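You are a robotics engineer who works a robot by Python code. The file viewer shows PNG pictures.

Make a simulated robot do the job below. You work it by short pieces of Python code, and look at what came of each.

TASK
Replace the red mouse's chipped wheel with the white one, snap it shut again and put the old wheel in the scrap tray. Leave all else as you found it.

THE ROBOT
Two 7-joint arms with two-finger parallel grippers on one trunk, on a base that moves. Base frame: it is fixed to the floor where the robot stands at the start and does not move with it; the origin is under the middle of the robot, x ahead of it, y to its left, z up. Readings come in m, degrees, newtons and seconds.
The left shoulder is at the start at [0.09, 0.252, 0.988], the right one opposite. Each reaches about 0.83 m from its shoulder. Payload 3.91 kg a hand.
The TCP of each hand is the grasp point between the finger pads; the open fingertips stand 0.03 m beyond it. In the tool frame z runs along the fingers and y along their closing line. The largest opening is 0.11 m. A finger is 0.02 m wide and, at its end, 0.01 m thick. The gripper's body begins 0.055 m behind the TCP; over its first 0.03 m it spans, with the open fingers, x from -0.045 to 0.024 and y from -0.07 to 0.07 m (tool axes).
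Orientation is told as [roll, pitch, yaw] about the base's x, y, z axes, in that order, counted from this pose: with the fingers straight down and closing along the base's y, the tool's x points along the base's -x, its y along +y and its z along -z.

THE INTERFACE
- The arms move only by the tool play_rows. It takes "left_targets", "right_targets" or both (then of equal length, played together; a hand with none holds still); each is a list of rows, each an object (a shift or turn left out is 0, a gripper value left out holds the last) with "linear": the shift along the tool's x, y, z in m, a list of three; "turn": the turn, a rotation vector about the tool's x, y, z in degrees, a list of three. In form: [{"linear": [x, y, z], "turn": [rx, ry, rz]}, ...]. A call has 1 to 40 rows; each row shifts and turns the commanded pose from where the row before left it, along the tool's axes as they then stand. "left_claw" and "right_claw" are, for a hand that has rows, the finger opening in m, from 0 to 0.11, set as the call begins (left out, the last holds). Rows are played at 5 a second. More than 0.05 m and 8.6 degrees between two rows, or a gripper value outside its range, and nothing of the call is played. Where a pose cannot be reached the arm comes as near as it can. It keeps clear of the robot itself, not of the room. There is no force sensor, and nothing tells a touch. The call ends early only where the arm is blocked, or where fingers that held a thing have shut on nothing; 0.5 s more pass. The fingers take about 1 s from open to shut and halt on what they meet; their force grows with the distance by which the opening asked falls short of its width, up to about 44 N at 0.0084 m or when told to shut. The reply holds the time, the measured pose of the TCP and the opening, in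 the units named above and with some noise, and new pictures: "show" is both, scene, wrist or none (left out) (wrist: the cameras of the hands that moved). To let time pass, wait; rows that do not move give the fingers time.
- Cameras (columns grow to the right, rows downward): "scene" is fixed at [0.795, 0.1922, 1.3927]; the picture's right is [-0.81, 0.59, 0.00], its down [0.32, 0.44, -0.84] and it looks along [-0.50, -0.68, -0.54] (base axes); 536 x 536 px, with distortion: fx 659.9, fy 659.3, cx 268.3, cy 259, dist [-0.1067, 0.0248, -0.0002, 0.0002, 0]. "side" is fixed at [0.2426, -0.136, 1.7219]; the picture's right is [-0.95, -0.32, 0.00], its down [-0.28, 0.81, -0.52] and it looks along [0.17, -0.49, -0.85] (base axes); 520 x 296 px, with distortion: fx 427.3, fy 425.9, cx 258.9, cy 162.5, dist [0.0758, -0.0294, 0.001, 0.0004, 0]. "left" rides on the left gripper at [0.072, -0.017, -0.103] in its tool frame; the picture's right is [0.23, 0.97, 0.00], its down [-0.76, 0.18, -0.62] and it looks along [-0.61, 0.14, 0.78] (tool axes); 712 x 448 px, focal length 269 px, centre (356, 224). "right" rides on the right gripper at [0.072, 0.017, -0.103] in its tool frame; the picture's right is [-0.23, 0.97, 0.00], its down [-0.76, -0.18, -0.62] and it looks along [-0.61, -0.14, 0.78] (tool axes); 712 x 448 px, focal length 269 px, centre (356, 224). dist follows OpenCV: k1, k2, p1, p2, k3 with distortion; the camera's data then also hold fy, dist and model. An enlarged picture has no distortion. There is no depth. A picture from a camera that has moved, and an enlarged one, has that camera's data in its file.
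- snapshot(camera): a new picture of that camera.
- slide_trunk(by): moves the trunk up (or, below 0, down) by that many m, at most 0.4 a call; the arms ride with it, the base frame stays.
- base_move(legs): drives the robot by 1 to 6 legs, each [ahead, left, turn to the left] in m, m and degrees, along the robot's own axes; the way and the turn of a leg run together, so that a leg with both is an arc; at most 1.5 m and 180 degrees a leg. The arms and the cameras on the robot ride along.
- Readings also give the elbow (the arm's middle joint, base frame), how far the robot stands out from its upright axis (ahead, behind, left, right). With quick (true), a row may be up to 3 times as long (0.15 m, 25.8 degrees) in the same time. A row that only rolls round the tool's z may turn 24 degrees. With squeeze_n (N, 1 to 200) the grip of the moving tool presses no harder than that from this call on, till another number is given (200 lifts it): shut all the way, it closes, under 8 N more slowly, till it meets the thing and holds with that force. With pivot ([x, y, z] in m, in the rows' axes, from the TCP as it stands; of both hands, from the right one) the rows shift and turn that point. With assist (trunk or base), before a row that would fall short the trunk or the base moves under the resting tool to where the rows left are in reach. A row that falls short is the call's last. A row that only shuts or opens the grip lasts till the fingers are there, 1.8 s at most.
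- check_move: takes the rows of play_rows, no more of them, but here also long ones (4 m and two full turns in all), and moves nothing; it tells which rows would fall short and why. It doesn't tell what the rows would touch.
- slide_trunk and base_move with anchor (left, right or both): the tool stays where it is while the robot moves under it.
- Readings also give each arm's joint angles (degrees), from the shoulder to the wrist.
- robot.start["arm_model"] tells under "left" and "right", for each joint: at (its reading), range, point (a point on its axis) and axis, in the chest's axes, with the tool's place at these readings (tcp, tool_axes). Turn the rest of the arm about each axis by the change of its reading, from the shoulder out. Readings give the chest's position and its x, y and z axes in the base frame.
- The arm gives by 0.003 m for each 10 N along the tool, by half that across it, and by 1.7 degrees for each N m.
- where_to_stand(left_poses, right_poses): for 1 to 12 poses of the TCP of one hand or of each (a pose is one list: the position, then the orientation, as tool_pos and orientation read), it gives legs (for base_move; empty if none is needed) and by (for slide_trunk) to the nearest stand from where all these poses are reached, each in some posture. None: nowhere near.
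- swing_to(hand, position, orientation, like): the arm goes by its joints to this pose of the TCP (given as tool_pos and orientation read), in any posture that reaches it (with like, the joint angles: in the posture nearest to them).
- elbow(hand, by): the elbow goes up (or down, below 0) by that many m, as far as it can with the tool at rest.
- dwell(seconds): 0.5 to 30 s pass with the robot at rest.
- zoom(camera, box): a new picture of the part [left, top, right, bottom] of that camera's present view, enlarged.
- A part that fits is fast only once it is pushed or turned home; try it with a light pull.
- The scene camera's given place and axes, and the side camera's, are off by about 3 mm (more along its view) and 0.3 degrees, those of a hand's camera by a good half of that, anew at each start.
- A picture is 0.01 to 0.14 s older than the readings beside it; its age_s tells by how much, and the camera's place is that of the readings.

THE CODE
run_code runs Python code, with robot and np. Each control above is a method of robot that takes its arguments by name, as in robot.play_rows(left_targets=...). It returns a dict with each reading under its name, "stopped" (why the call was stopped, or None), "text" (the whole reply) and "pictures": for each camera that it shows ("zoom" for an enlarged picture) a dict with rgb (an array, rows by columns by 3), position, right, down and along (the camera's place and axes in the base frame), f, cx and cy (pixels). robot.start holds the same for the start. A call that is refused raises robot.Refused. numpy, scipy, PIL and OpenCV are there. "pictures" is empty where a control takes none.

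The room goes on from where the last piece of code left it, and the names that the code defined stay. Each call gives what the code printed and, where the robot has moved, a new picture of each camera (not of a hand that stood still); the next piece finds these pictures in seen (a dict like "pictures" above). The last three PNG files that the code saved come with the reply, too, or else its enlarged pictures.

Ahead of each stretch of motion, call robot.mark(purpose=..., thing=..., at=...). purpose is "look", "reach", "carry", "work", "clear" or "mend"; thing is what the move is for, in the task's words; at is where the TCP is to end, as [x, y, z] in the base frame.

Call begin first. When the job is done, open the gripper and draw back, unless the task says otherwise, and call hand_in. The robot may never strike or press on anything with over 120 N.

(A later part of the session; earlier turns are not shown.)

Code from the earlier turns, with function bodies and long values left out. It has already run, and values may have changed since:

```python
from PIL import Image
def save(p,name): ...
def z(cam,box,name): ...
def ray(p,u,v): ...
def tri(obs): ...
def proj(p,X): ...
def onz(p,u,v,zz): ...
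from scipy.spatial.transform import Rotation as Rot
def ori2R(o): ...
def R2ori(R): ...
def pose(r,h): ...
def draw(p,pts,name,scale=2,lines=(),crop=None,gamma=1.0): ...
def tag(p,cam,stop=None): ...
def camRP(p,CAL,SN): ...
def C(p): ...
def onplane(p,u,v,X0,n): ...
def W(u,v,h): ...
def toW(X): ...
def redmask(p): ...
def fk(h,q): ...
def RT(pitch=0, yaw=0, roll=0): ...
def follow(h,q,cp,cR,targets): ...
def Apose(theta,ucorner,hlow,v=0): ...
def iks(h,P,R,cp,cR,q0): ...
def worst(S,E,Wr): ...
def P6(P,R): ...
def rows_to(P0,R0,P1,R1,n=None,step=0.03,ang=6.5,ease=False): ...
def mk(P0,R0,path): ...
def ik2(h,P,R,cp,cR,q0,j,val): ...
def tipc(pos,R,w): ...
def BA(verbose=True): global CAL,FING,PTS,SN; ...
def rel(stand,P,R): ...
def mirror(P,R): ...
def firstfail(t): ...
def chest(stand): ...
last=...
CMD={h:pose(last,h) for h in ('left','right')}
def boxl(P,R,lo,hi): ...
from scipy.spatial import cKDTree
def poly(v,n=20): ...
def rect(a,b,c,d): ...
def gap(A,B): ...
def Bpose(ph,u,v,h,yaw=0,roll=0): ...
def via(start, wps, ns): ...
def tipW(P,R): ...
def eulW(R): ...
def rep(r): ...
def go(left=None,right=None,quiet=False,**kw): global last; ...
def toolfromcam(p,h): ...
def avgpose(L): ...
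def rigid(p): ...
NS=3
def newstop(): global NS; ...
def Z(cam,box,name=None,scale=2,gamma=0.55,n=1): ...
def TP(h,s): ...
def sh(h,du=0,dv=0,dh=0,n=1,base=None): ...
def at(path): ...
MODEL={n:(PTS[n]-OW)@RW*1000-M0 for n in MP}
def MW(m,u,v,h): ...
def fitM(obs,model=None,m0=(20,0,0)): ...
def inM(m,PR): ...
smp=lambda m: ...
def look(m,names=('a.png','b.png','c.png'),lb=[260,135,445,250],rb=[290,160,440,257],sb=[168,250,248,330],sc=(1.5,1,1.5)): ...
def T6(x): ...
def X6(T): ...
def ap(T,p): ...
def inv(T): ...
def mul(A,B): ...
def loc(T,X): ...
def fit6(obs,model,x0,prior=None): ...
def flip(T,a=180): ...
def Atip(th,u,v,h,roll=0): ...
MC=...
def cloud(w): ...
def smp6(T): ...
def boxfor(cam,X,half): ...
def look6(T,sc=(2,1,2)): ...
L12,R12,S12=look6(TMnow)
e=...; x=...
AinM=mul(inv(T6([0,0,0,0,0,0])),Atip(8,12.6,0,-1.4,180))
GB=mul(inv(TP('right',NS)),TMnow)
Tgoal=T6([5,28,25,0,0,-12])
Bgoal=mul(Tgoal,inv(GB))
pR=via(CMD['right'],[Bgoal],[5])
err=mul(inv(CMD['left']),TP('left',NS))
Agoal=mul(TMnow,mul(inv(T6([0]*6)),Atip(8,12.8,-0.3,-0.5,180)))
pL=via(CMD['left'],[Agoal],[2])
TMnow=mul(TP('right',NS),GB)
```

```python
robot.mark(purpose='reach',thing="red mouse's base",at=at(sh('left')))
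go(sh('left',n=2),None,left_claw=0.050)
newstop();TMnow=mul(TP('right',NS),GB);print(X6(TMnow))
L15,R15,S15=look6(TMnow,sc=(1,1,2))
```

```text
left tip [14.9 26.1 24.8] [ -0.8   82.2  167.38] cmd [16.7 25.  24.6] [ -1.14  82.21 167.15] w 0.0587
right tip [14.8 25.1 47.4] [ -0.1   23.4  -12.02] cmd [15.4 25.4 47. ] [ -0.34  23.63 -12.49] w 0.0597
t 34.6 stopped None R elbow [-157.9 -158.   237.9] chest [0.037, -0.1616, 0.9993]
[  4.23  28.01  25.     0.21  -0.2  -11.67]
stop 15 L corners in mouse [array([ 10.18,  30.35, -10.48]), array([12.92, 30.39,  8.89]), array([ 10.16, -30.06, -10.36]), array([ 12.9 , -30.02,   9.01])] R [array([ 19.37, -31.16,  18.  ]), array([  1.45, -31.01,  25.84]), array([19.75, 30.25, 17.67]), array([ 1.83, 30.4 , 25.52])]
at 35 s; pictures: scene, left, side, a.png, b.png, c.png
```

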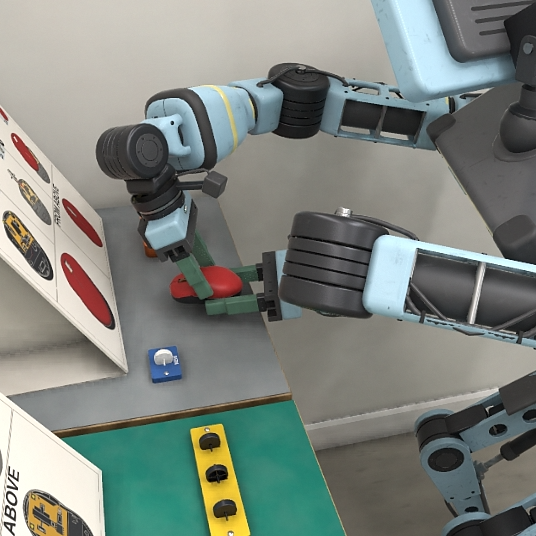

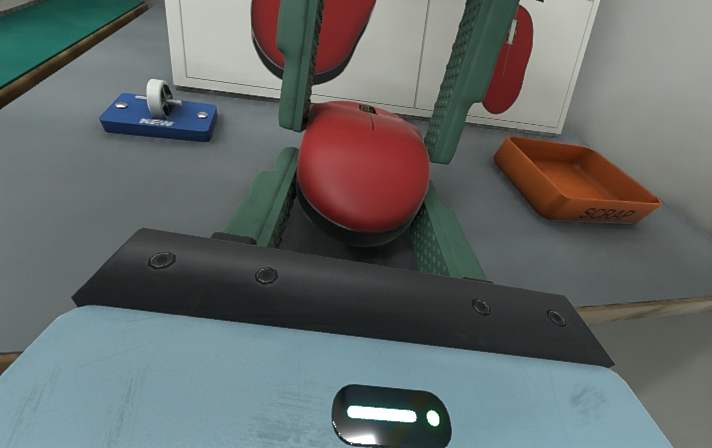

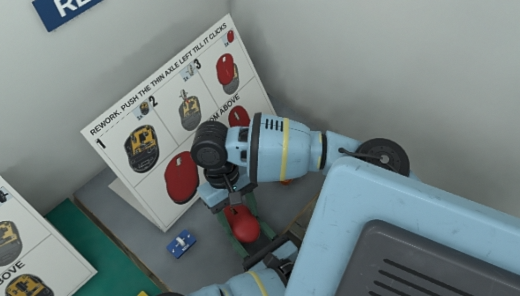

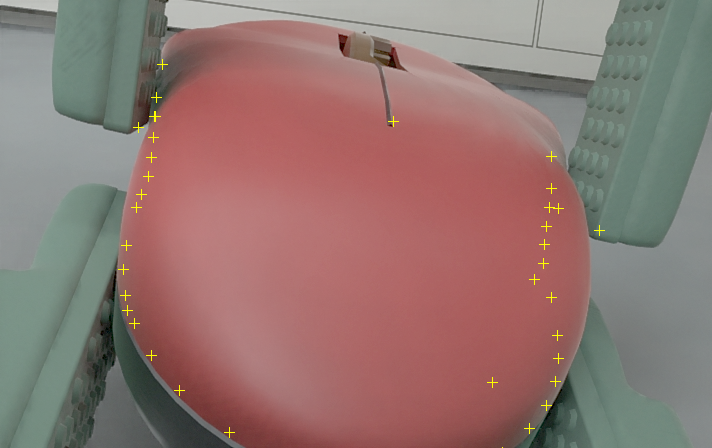

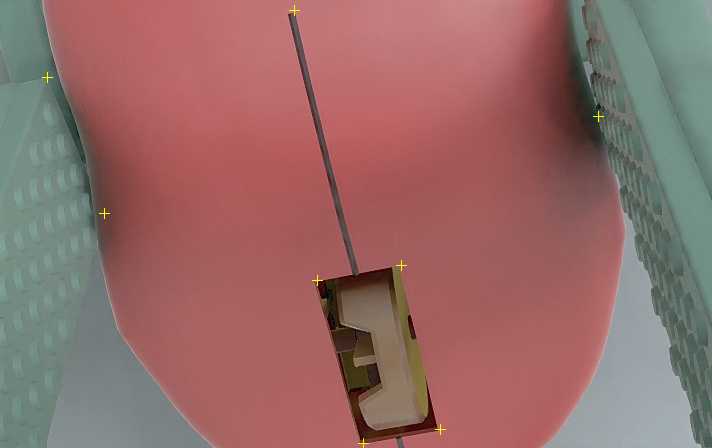

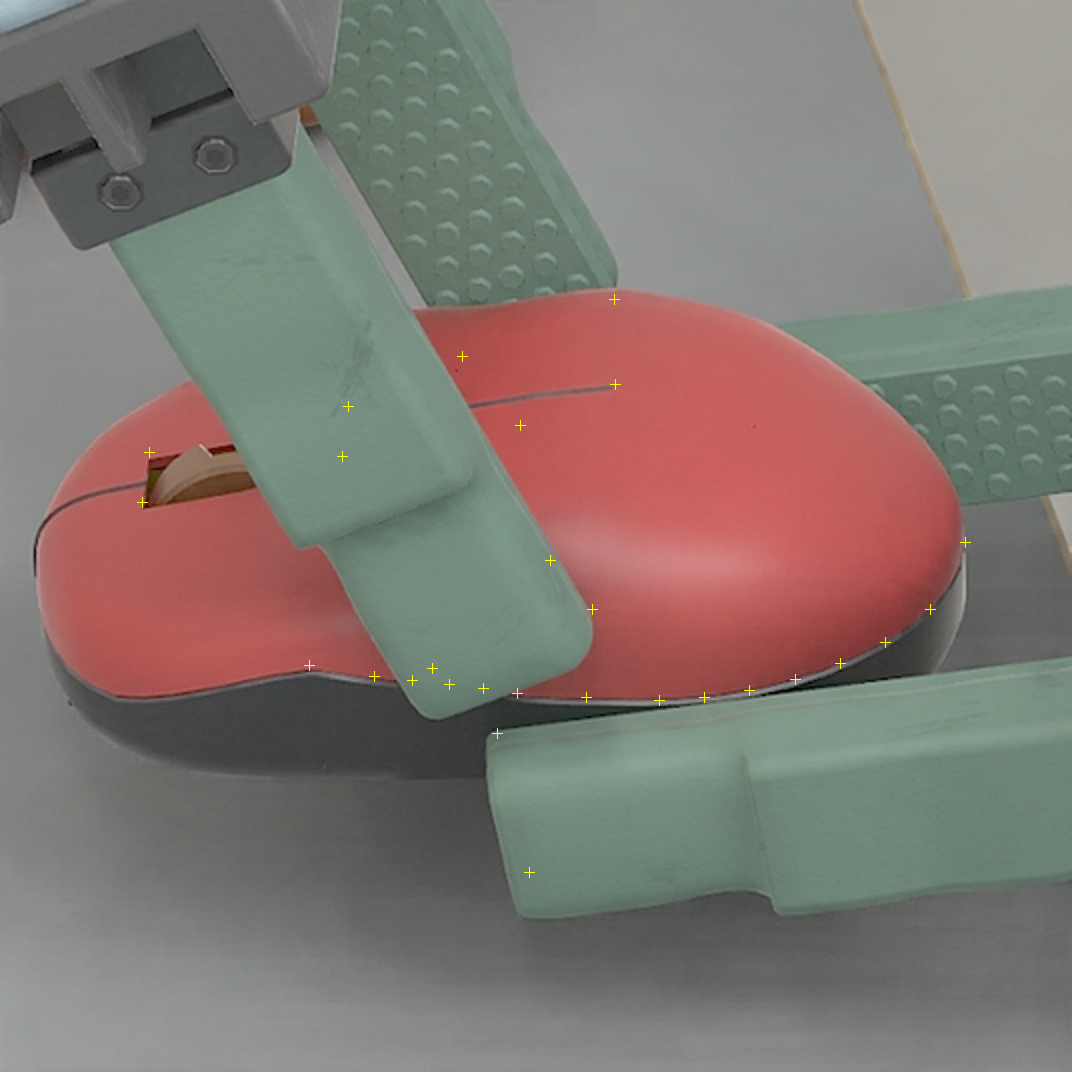

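```python
T0=T6([0]*6)
def onM(T,PR): return mul(T,mul(inv(T0),PR))
GA=mul(inv(TP('left',NS)),TMnow)
Bg=onM(TMnow,Bpose(0,3.5,0,17.2))
pR=[CMD['right']]+via(CMD['right'],[Bg],[5])
robot.mark(purpose='reach',thing="red mouse's shell",at=at(pR))
go(None,sh('right'),right_claw=0.068,quiet=True)
go(None,pR[1:])
newstop();TMnow=mul(TP('left',NS),GA);print(X6(TMnow))
L16,R16,S16=look6(TMnow,sc=(1,1,2))
```

```text
left tip [15.1 26.3 24.5] [ -0.7   82.2  167.48] cmd [16.7 25.  24.6] [ -1.14  82.21 167.15] w 0.0587
right tip [ 7.6 27.7 44.2] [  0.2   -0.2  -11.72] cmd [ 7.6 27.2 42.2] [  0.21  -0.2  -11.67] w 0.0678
t 36.6 stopped None R elbow [-186.  -212.1  267.1] chest [0.037, -0.1616, 0.9991]
[  4.43  28.27  24.68   0.2   -0.19 -11.67]
stop 16 L corners in mouse [array([ 10.18,  30.35, -10.48]), array([12.92, 30.39,  8.89]), array([ 10.16, -30.06, -10.36]), array([ 12.9 , -30.02,   9.01])] R [array([ 13.58, -34.79,  18.07]), array([ -5.98, -34.76,  18.07]), array([13.71, 34.72, 18.05]), array([-5.86, 34.76, 18.05])]
at 37 s; pictures: scene, right, side, a.png, b.png, c.png
```

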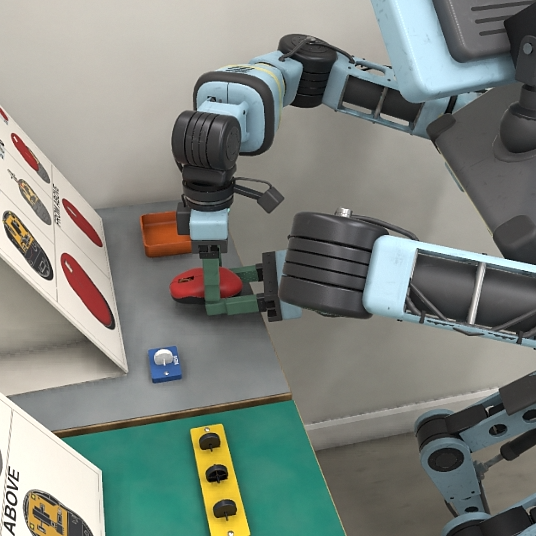

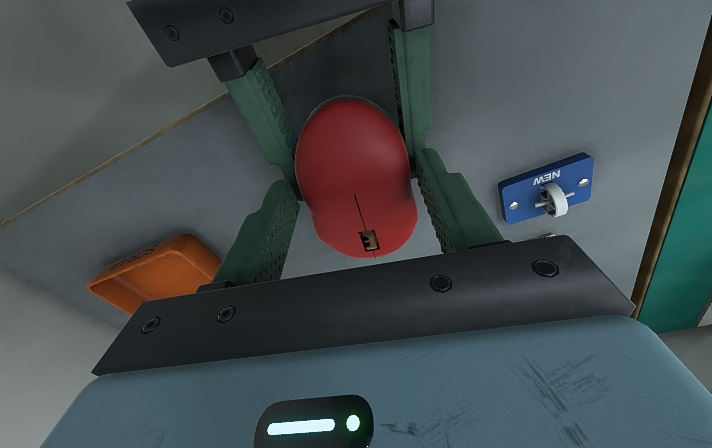

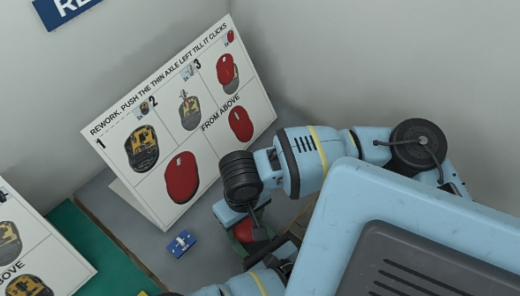

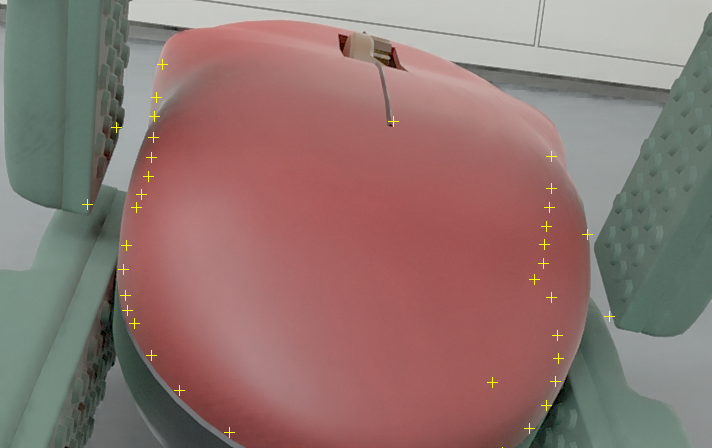

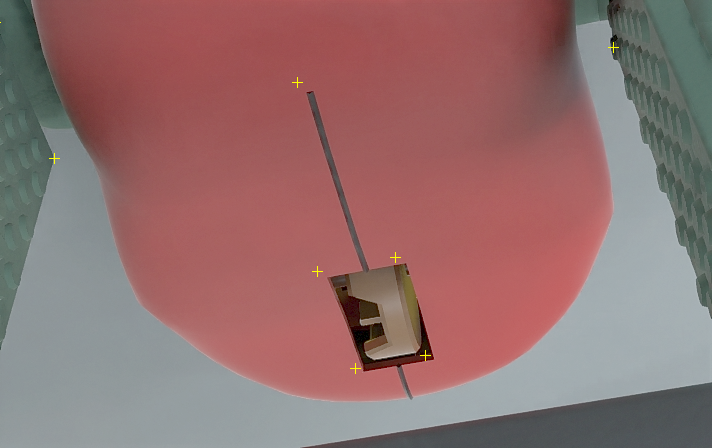

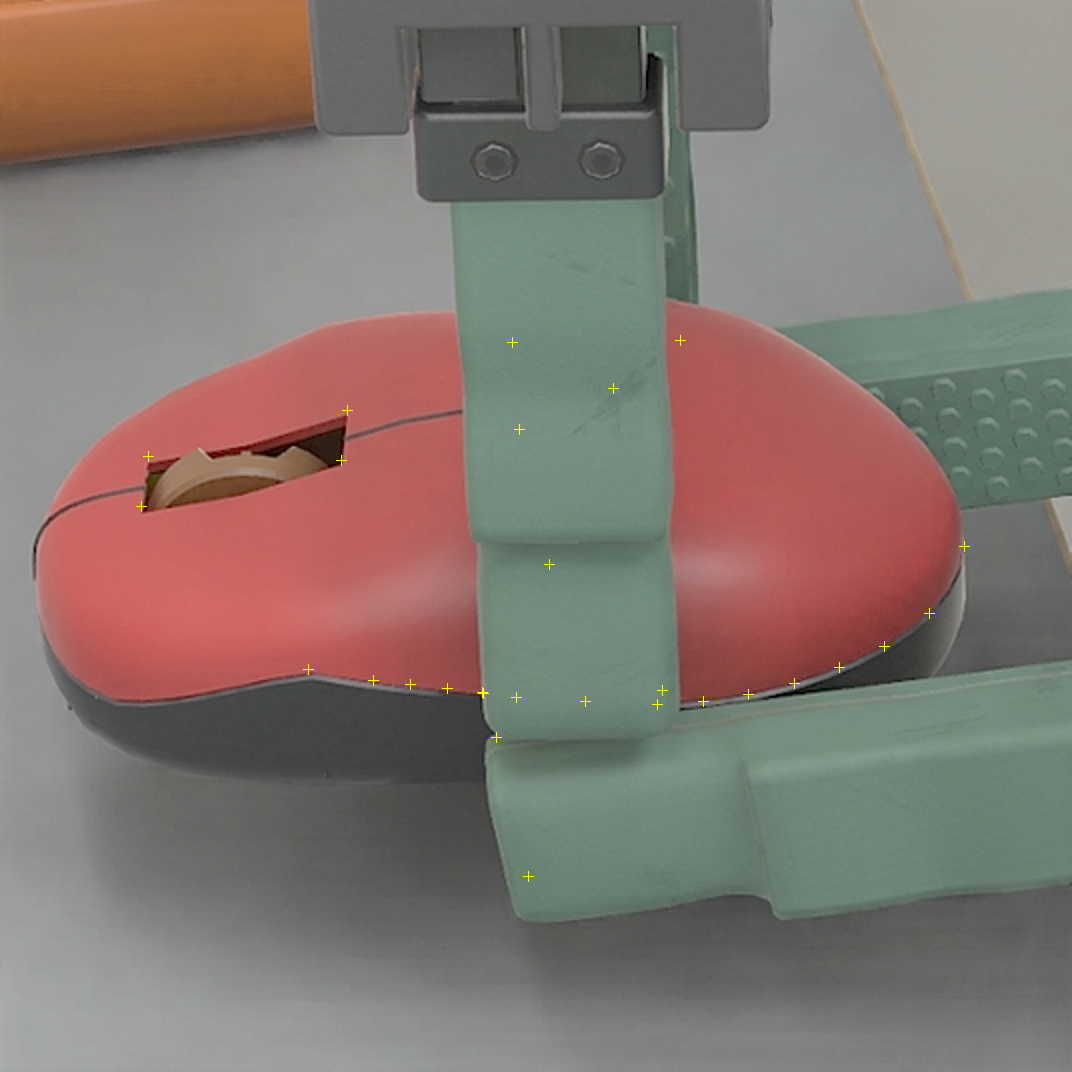

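```python
go(None,sh('right',n=2),right_claw=0.050)
newstop();REF_NS=NS;SHELL_ON=CMD['right']
REF=dict(L=Z('left',[240,95,490,252],n=3),Lslot=Z('left',[335,92,405,136],n=3),Lrear=Z('left',[300,180,420,256],n=3),Lleft=Z('left',[275,150,375,213],n=3),
 R=Z('right',[220,92,490,262],n=3),Rslot=Z('right',[305,187,425,263],n=3),S=Z('scene',[165,245,249,329],n=3),Snose=Z('scene',[165,264,209,308],n=3))
pR=sh('right',0,0,13,n=6)
robot.mark(purpose='work',thing="red mouse's shell",at=at(pR))
go(None,pR)
newstop();TMnow=mul(TP('left',NS),GA);print(X6(TMnow))
L17,R17,S17=look6(TMnow,sc=(1,1,2))
```

```text
left tip [15.  26.1 24.5] [ -1.    82.2  167.38] cmd [16.7 25.  24.6] [ -1.14  82.21 167.15] w 0.0587
right tip [ 7.7 28.2 44.2] [  0.3   -0.2  -11.72] cmd [ 7.6 27.2 42.2] [  0.21  -0.2  -11.67] w 0.0588
t 37.4 stopped None R elbow [-186.  -212.1  267.1] chest [0.037, -0.1616, 0.9991]
left tip [15.2 26.6 24.3] [ -0.8   82.2  167.68] cmd [16.7 25.  24.6] [ -1.14  82.21 167.15] w 0.0587
right tip [ 7.5 28.2 56.4] [  0.2   -0.2  -11.72] cmd [ 7.6 27.2 55.2] [  0.21  -0.2  -11.67] w 0.0588
t 39.0 stopped None R elbow [-190.8 -212.   275.3] chest [0.0371, -0.1616, 0.9991]
[  4.51  28.42  24.52   0.2   -0.18 -11.51]
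stop 18 L corners in mouse [array([ 10.18,  30.35, -10.48]), array([12.92, 30.39,  8.89]), array([ 10.16, -30.06, -10.36]), array([ 12.9 , -30.02,   9.01])] R [array([ 12.42, -29.97,  31.27]), array([ -7.15, -29.9 ,  31.26]), array([12.63, 30.55, 31.34]), array([-6.93, 30.61, 31.32])]
at 39 s; pictures: scene, right, side, a.png, b.png, c.png
```

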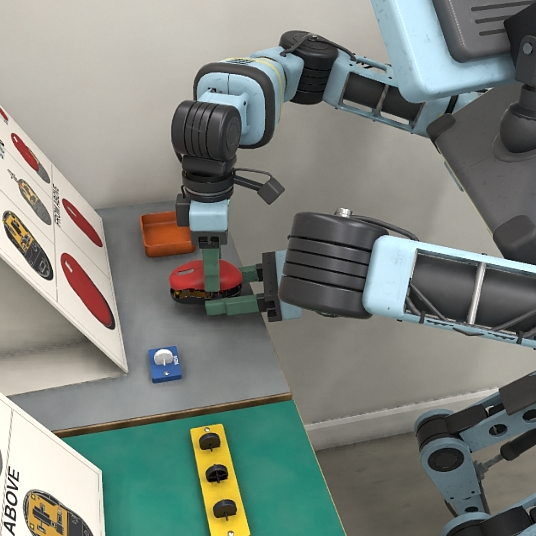

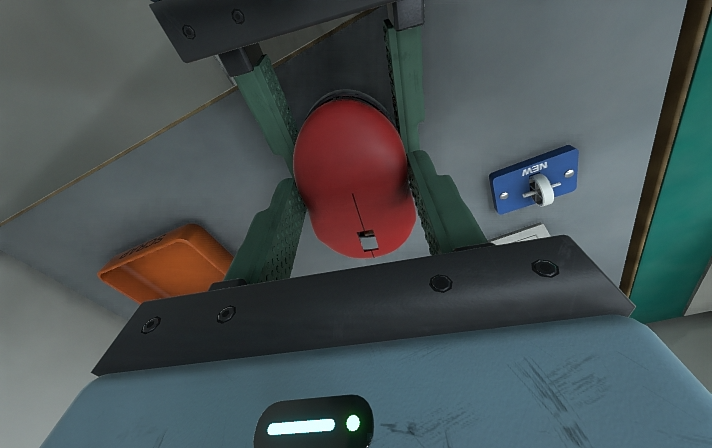

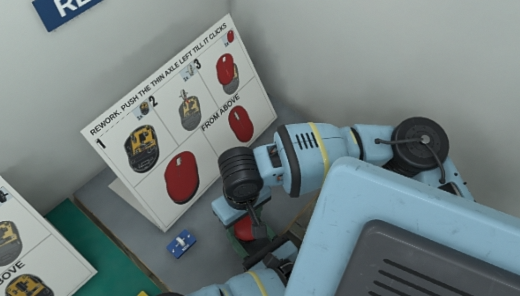

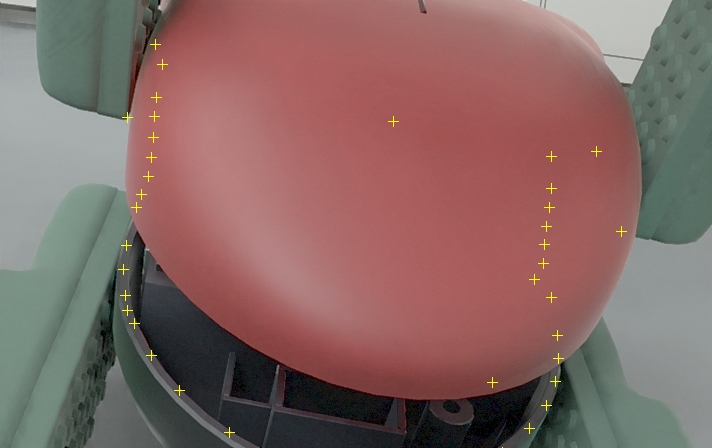

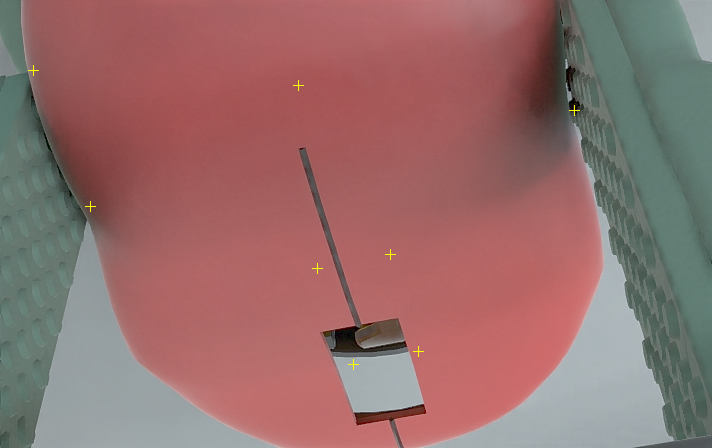

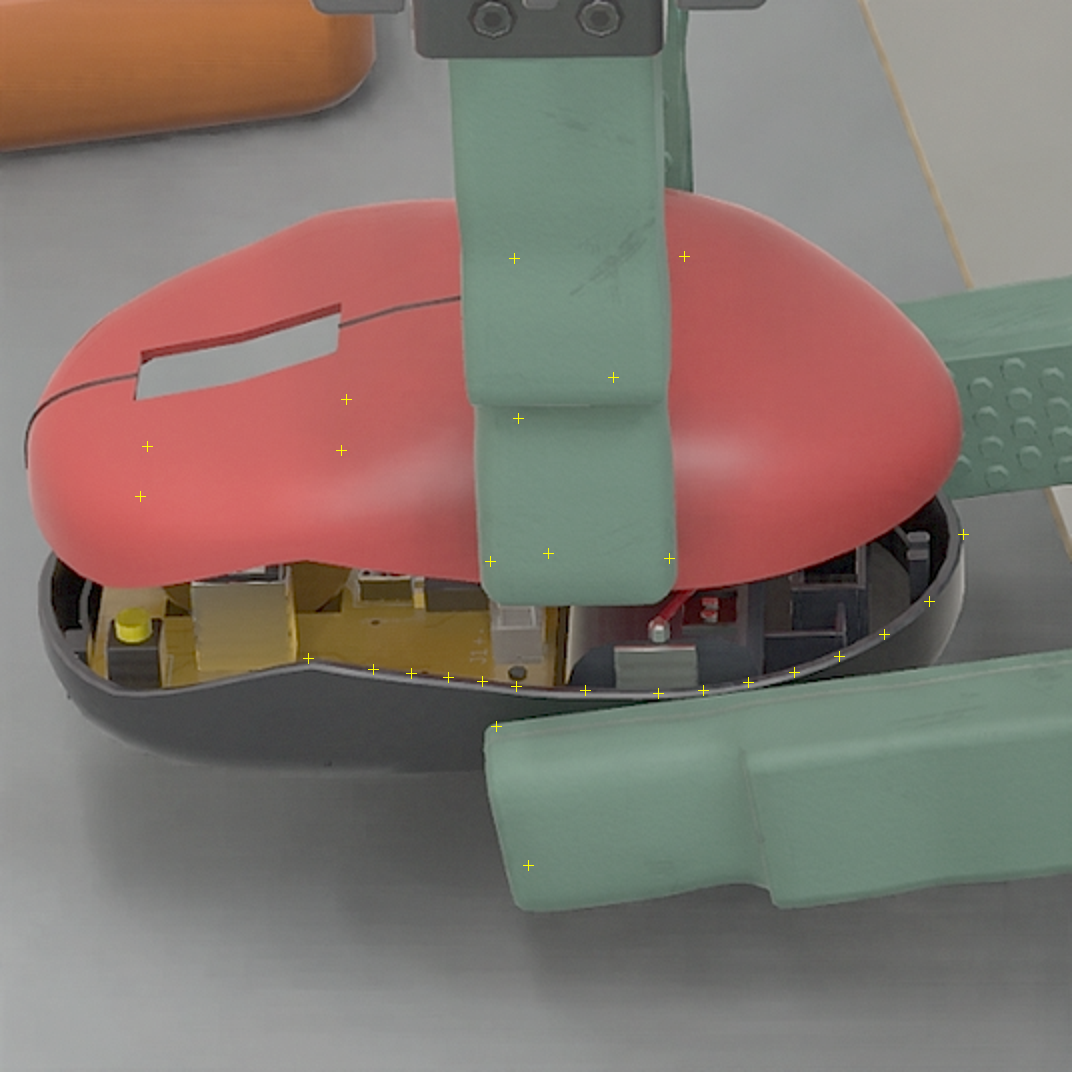

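```python
SHELL_SPOT=(64,-62)
pR=via(CMD['right'],[Bpose(0,10,23,74,yaw=-12),Bpose(0,38,-28,72,yaw=-12),Bpose(0,61,-59,46,yaw=-12),Bpose(0,64,-62,14,yaw=-12),Bpose(0,64,-62,5.0,yaw=-12)],[3,3,3,3,3])
base_c=ap(TMnow,MC[MC[:,2]<np.where((MC[:,0]>25)&(MC[:,0]<55),28,17)]);ca=ap(TP('left',NS),cloud(59))
GS=mul(inv(TP('right',REF_NS)),mul(TP('left',REF_NS),GA));SC=MC[MC[:,2]>12]
tree=cKDTree(np.vstack([base_c,ca]))
print([(round(tree.query(ap(mul(b,GS),SC))[0].min()*1000),round(tree.query(ap(b,cloud(59)))[0].min()*1000)) for b in pR])
robot.mark(purpose='carry',thing="red mouse's shell",at=at(pR))
go(None,pR)
newstop();TMnow=mul(TP('left',NS),GA);print(X6(TMnow),tipW(*TP('right',NS)))
TS=mul(TP('right',NS),GS);print(X6(TS))
L19=Z('left',[295,95,435,183],'a.png',2,0.5,n=3)
S19=Z('scene',[167,262,215,310],'b.png',2,0.55,n=3)
L19s=Z('left',boxfor('left',ap(TS,(10,0,15)),70),'c.png',1.5,0.55)
```

```text
[(3, 14), (12, 20), (16, 23), (16, 21), (17, 21), (17, 19), (12, 14), (15, 11), (20, 10), (22, 11), (23, 13), (25, 13), (27, 13), (28, 13), (29, 13)]
left tip [14.8 26.5 24.7] [ -0.8   82.2  167.58] cmd [16.7 25.  24.6] [ -1.14  82.21 167.15] w 0.0587
right tip [ 63.9 -61.2   7.2] [ -0.1   -0.4  -11.72] cmd [ 64. -62.   5.] [  0.   0. -12.] w 0.0588
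t 42.3 stopped None R elbow [-192.4 -233.1  237.2] chest [0.037, -0.1613, 0.997]
[  4.1   28.36  24.9    0.2   -0.2  -11.57] [ 63.4 -61.4   7. ]
[ 59.59 -61.38 -11.32  -0.15  -0.38 -11.57]
at 42 s; pictures: scene, right, side, a.png, b.png, c.png
```

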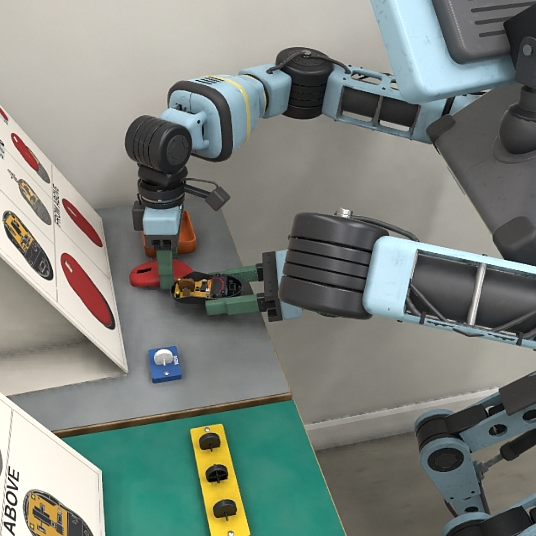

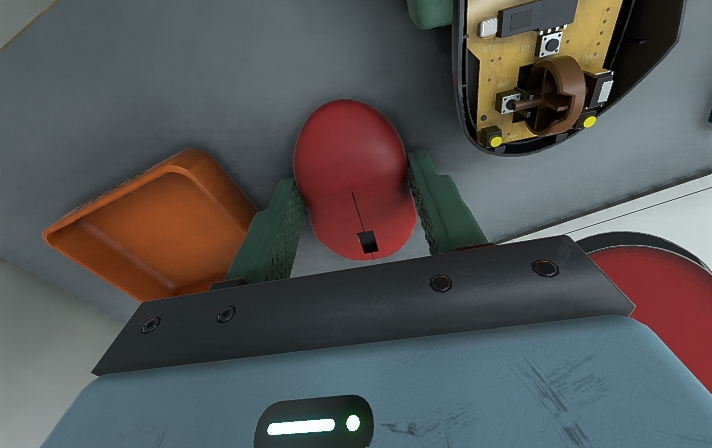

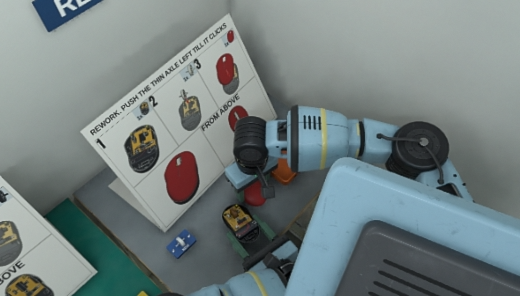

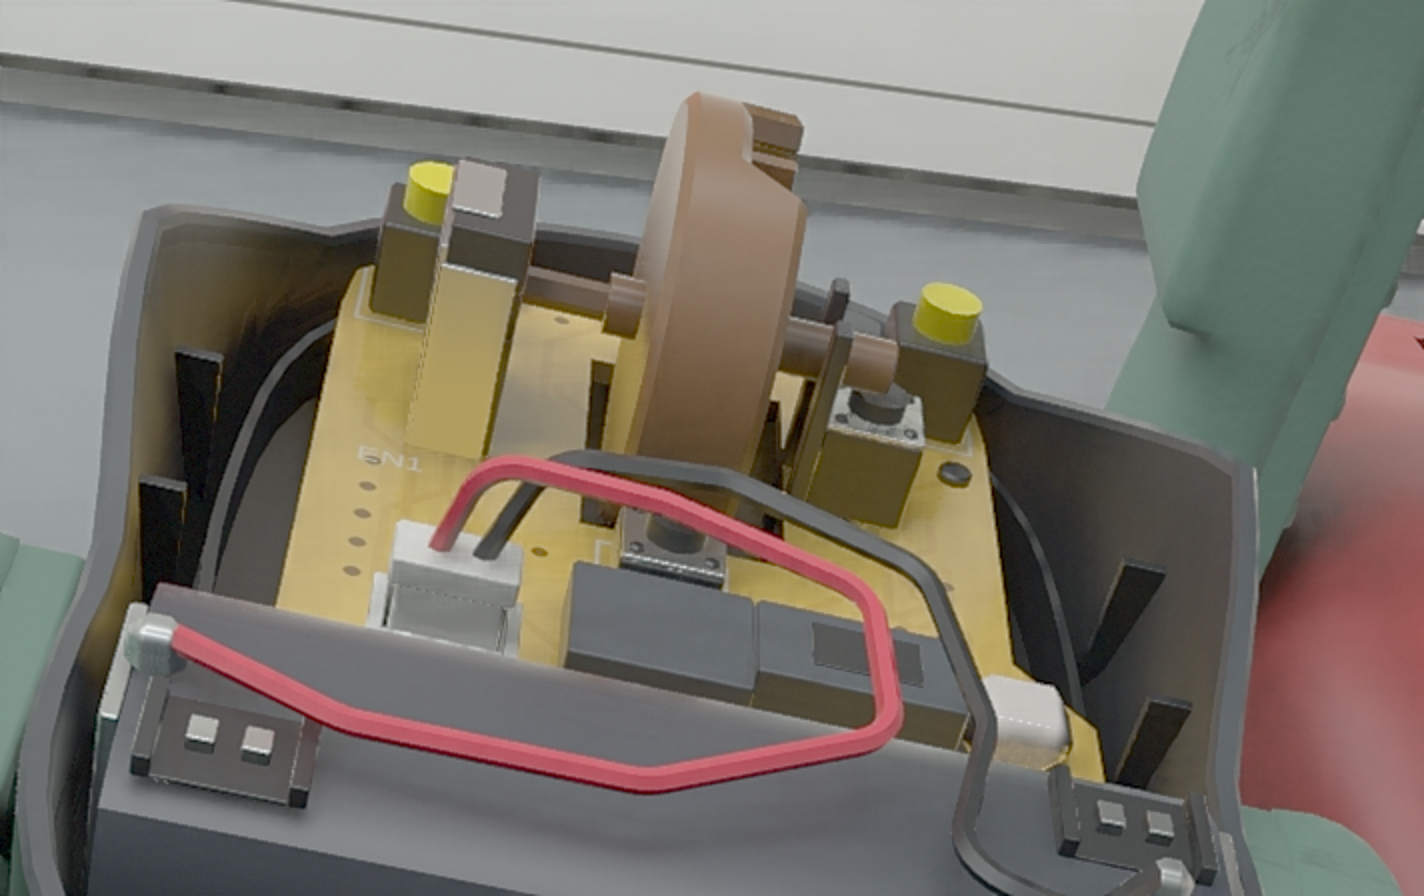

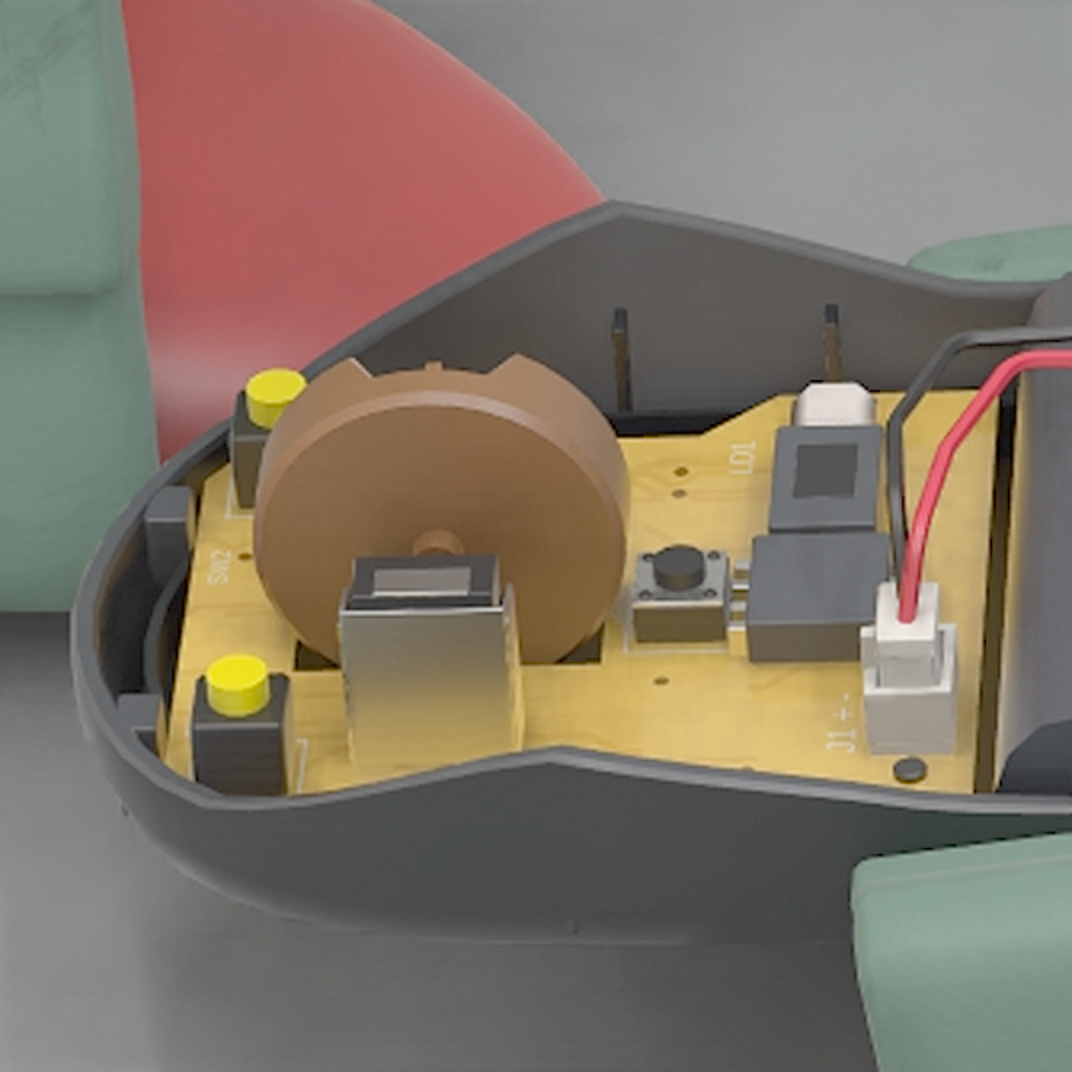

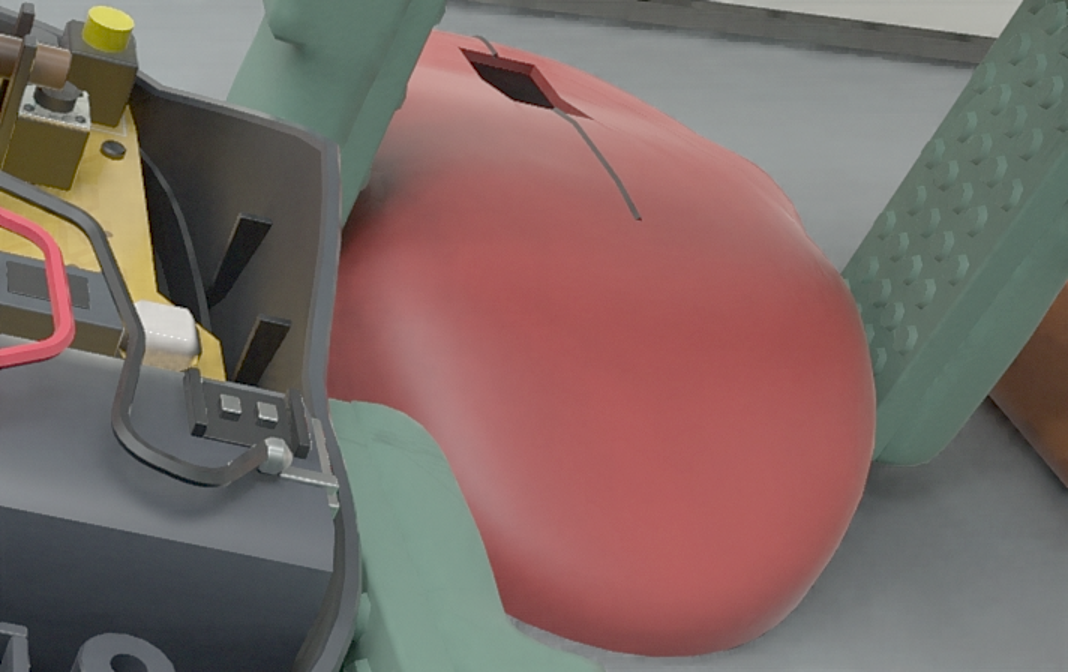

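```python
R19=Z('right',[475,48,630,146],'a.png',2,0.55,n=3)
L19b=Z('left',[328,100,398,144],'b.png',2,0.5,n=4)
D19=Z('side',[218,202,262,227],'c.png',2.5,0.55,n=4)
```

```text
at 42 s; pictures: a.png, b.png, c.png
```

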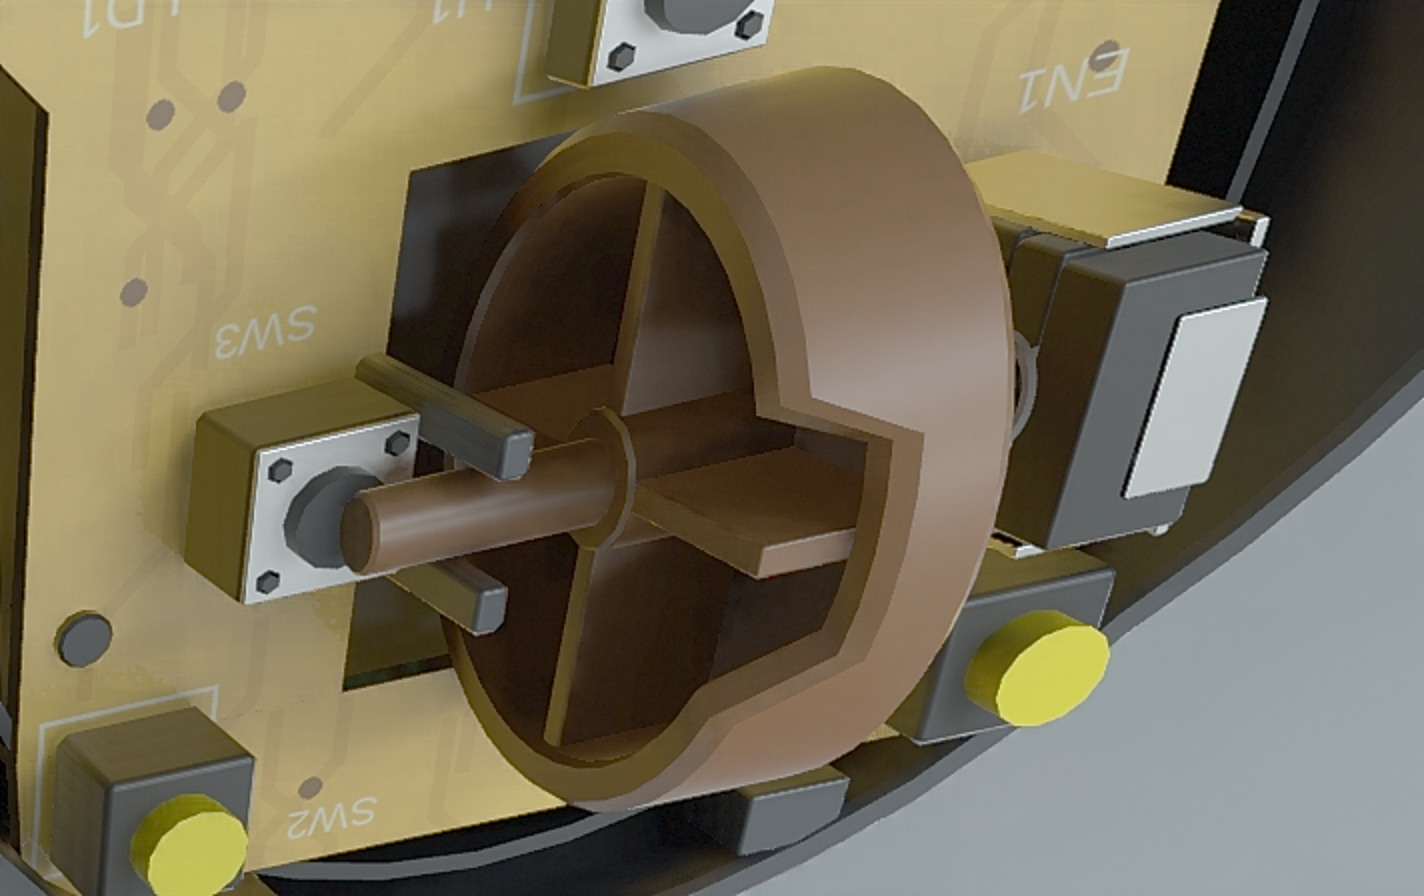

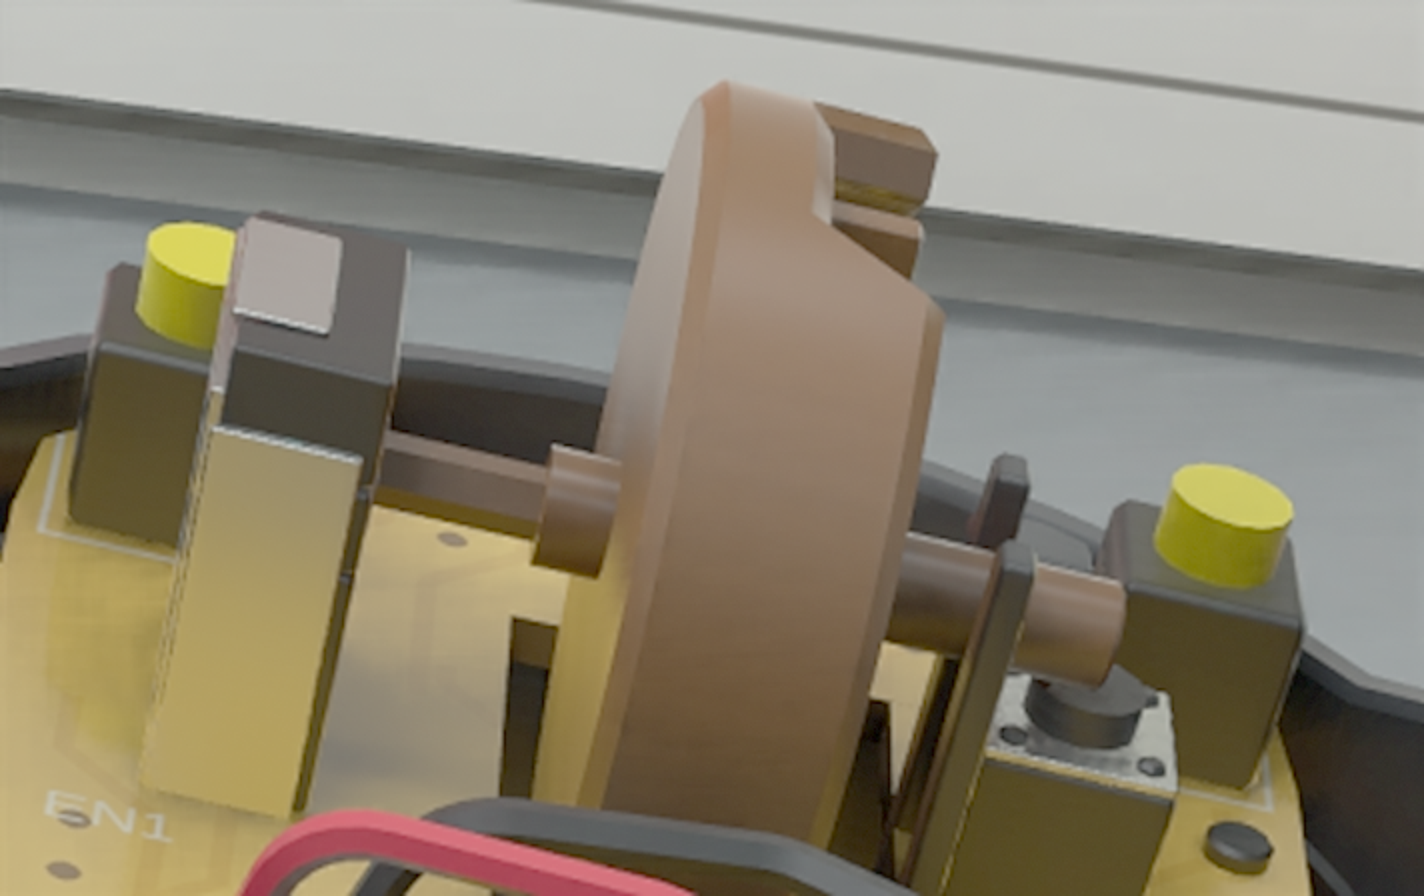

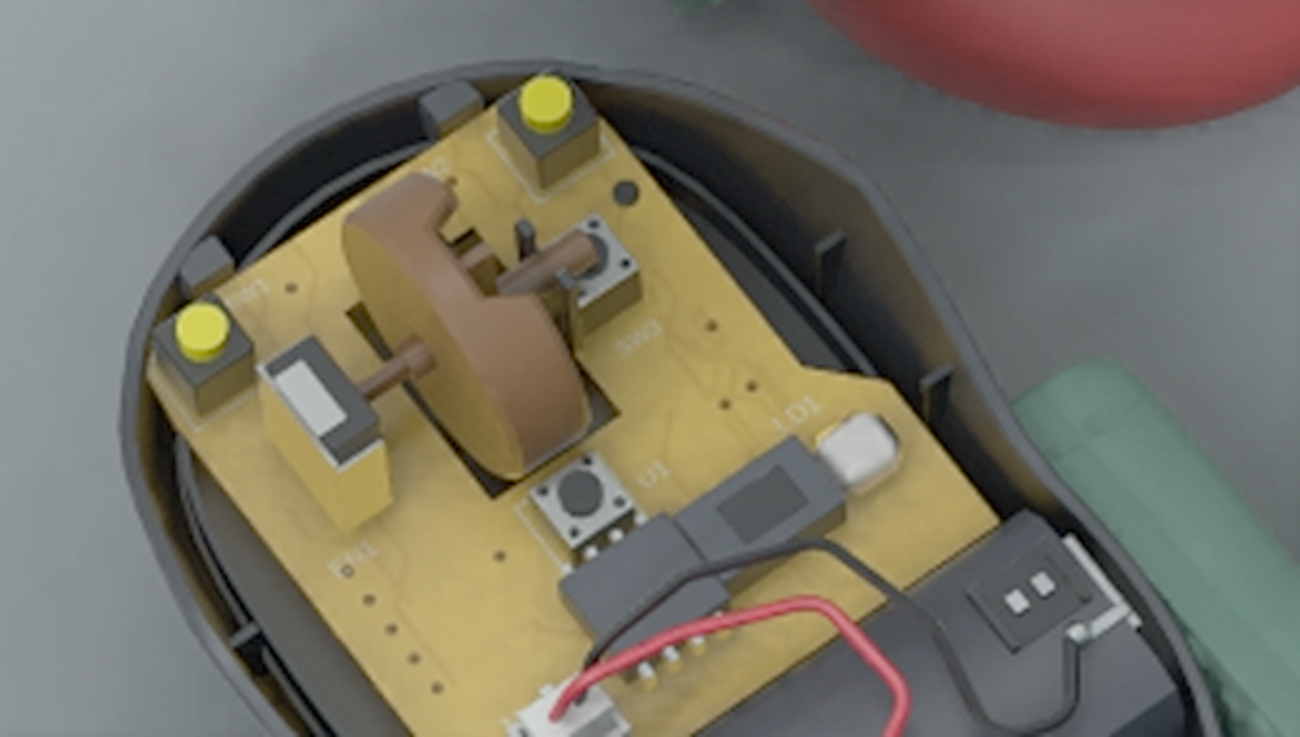

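```python
S19s=Z('scene',[125,245,185,305],'a.png',1.5,0.55)
R19s=Z('right',[305,187,425,263],n=3)
Image.fromarray(np.hstack([REF['Rslot']['rgb'],R19s['rgb']]).astype(np.uint8)).save('b.png')
```

```text
at 42 s; pictures: a.png, b.png
```

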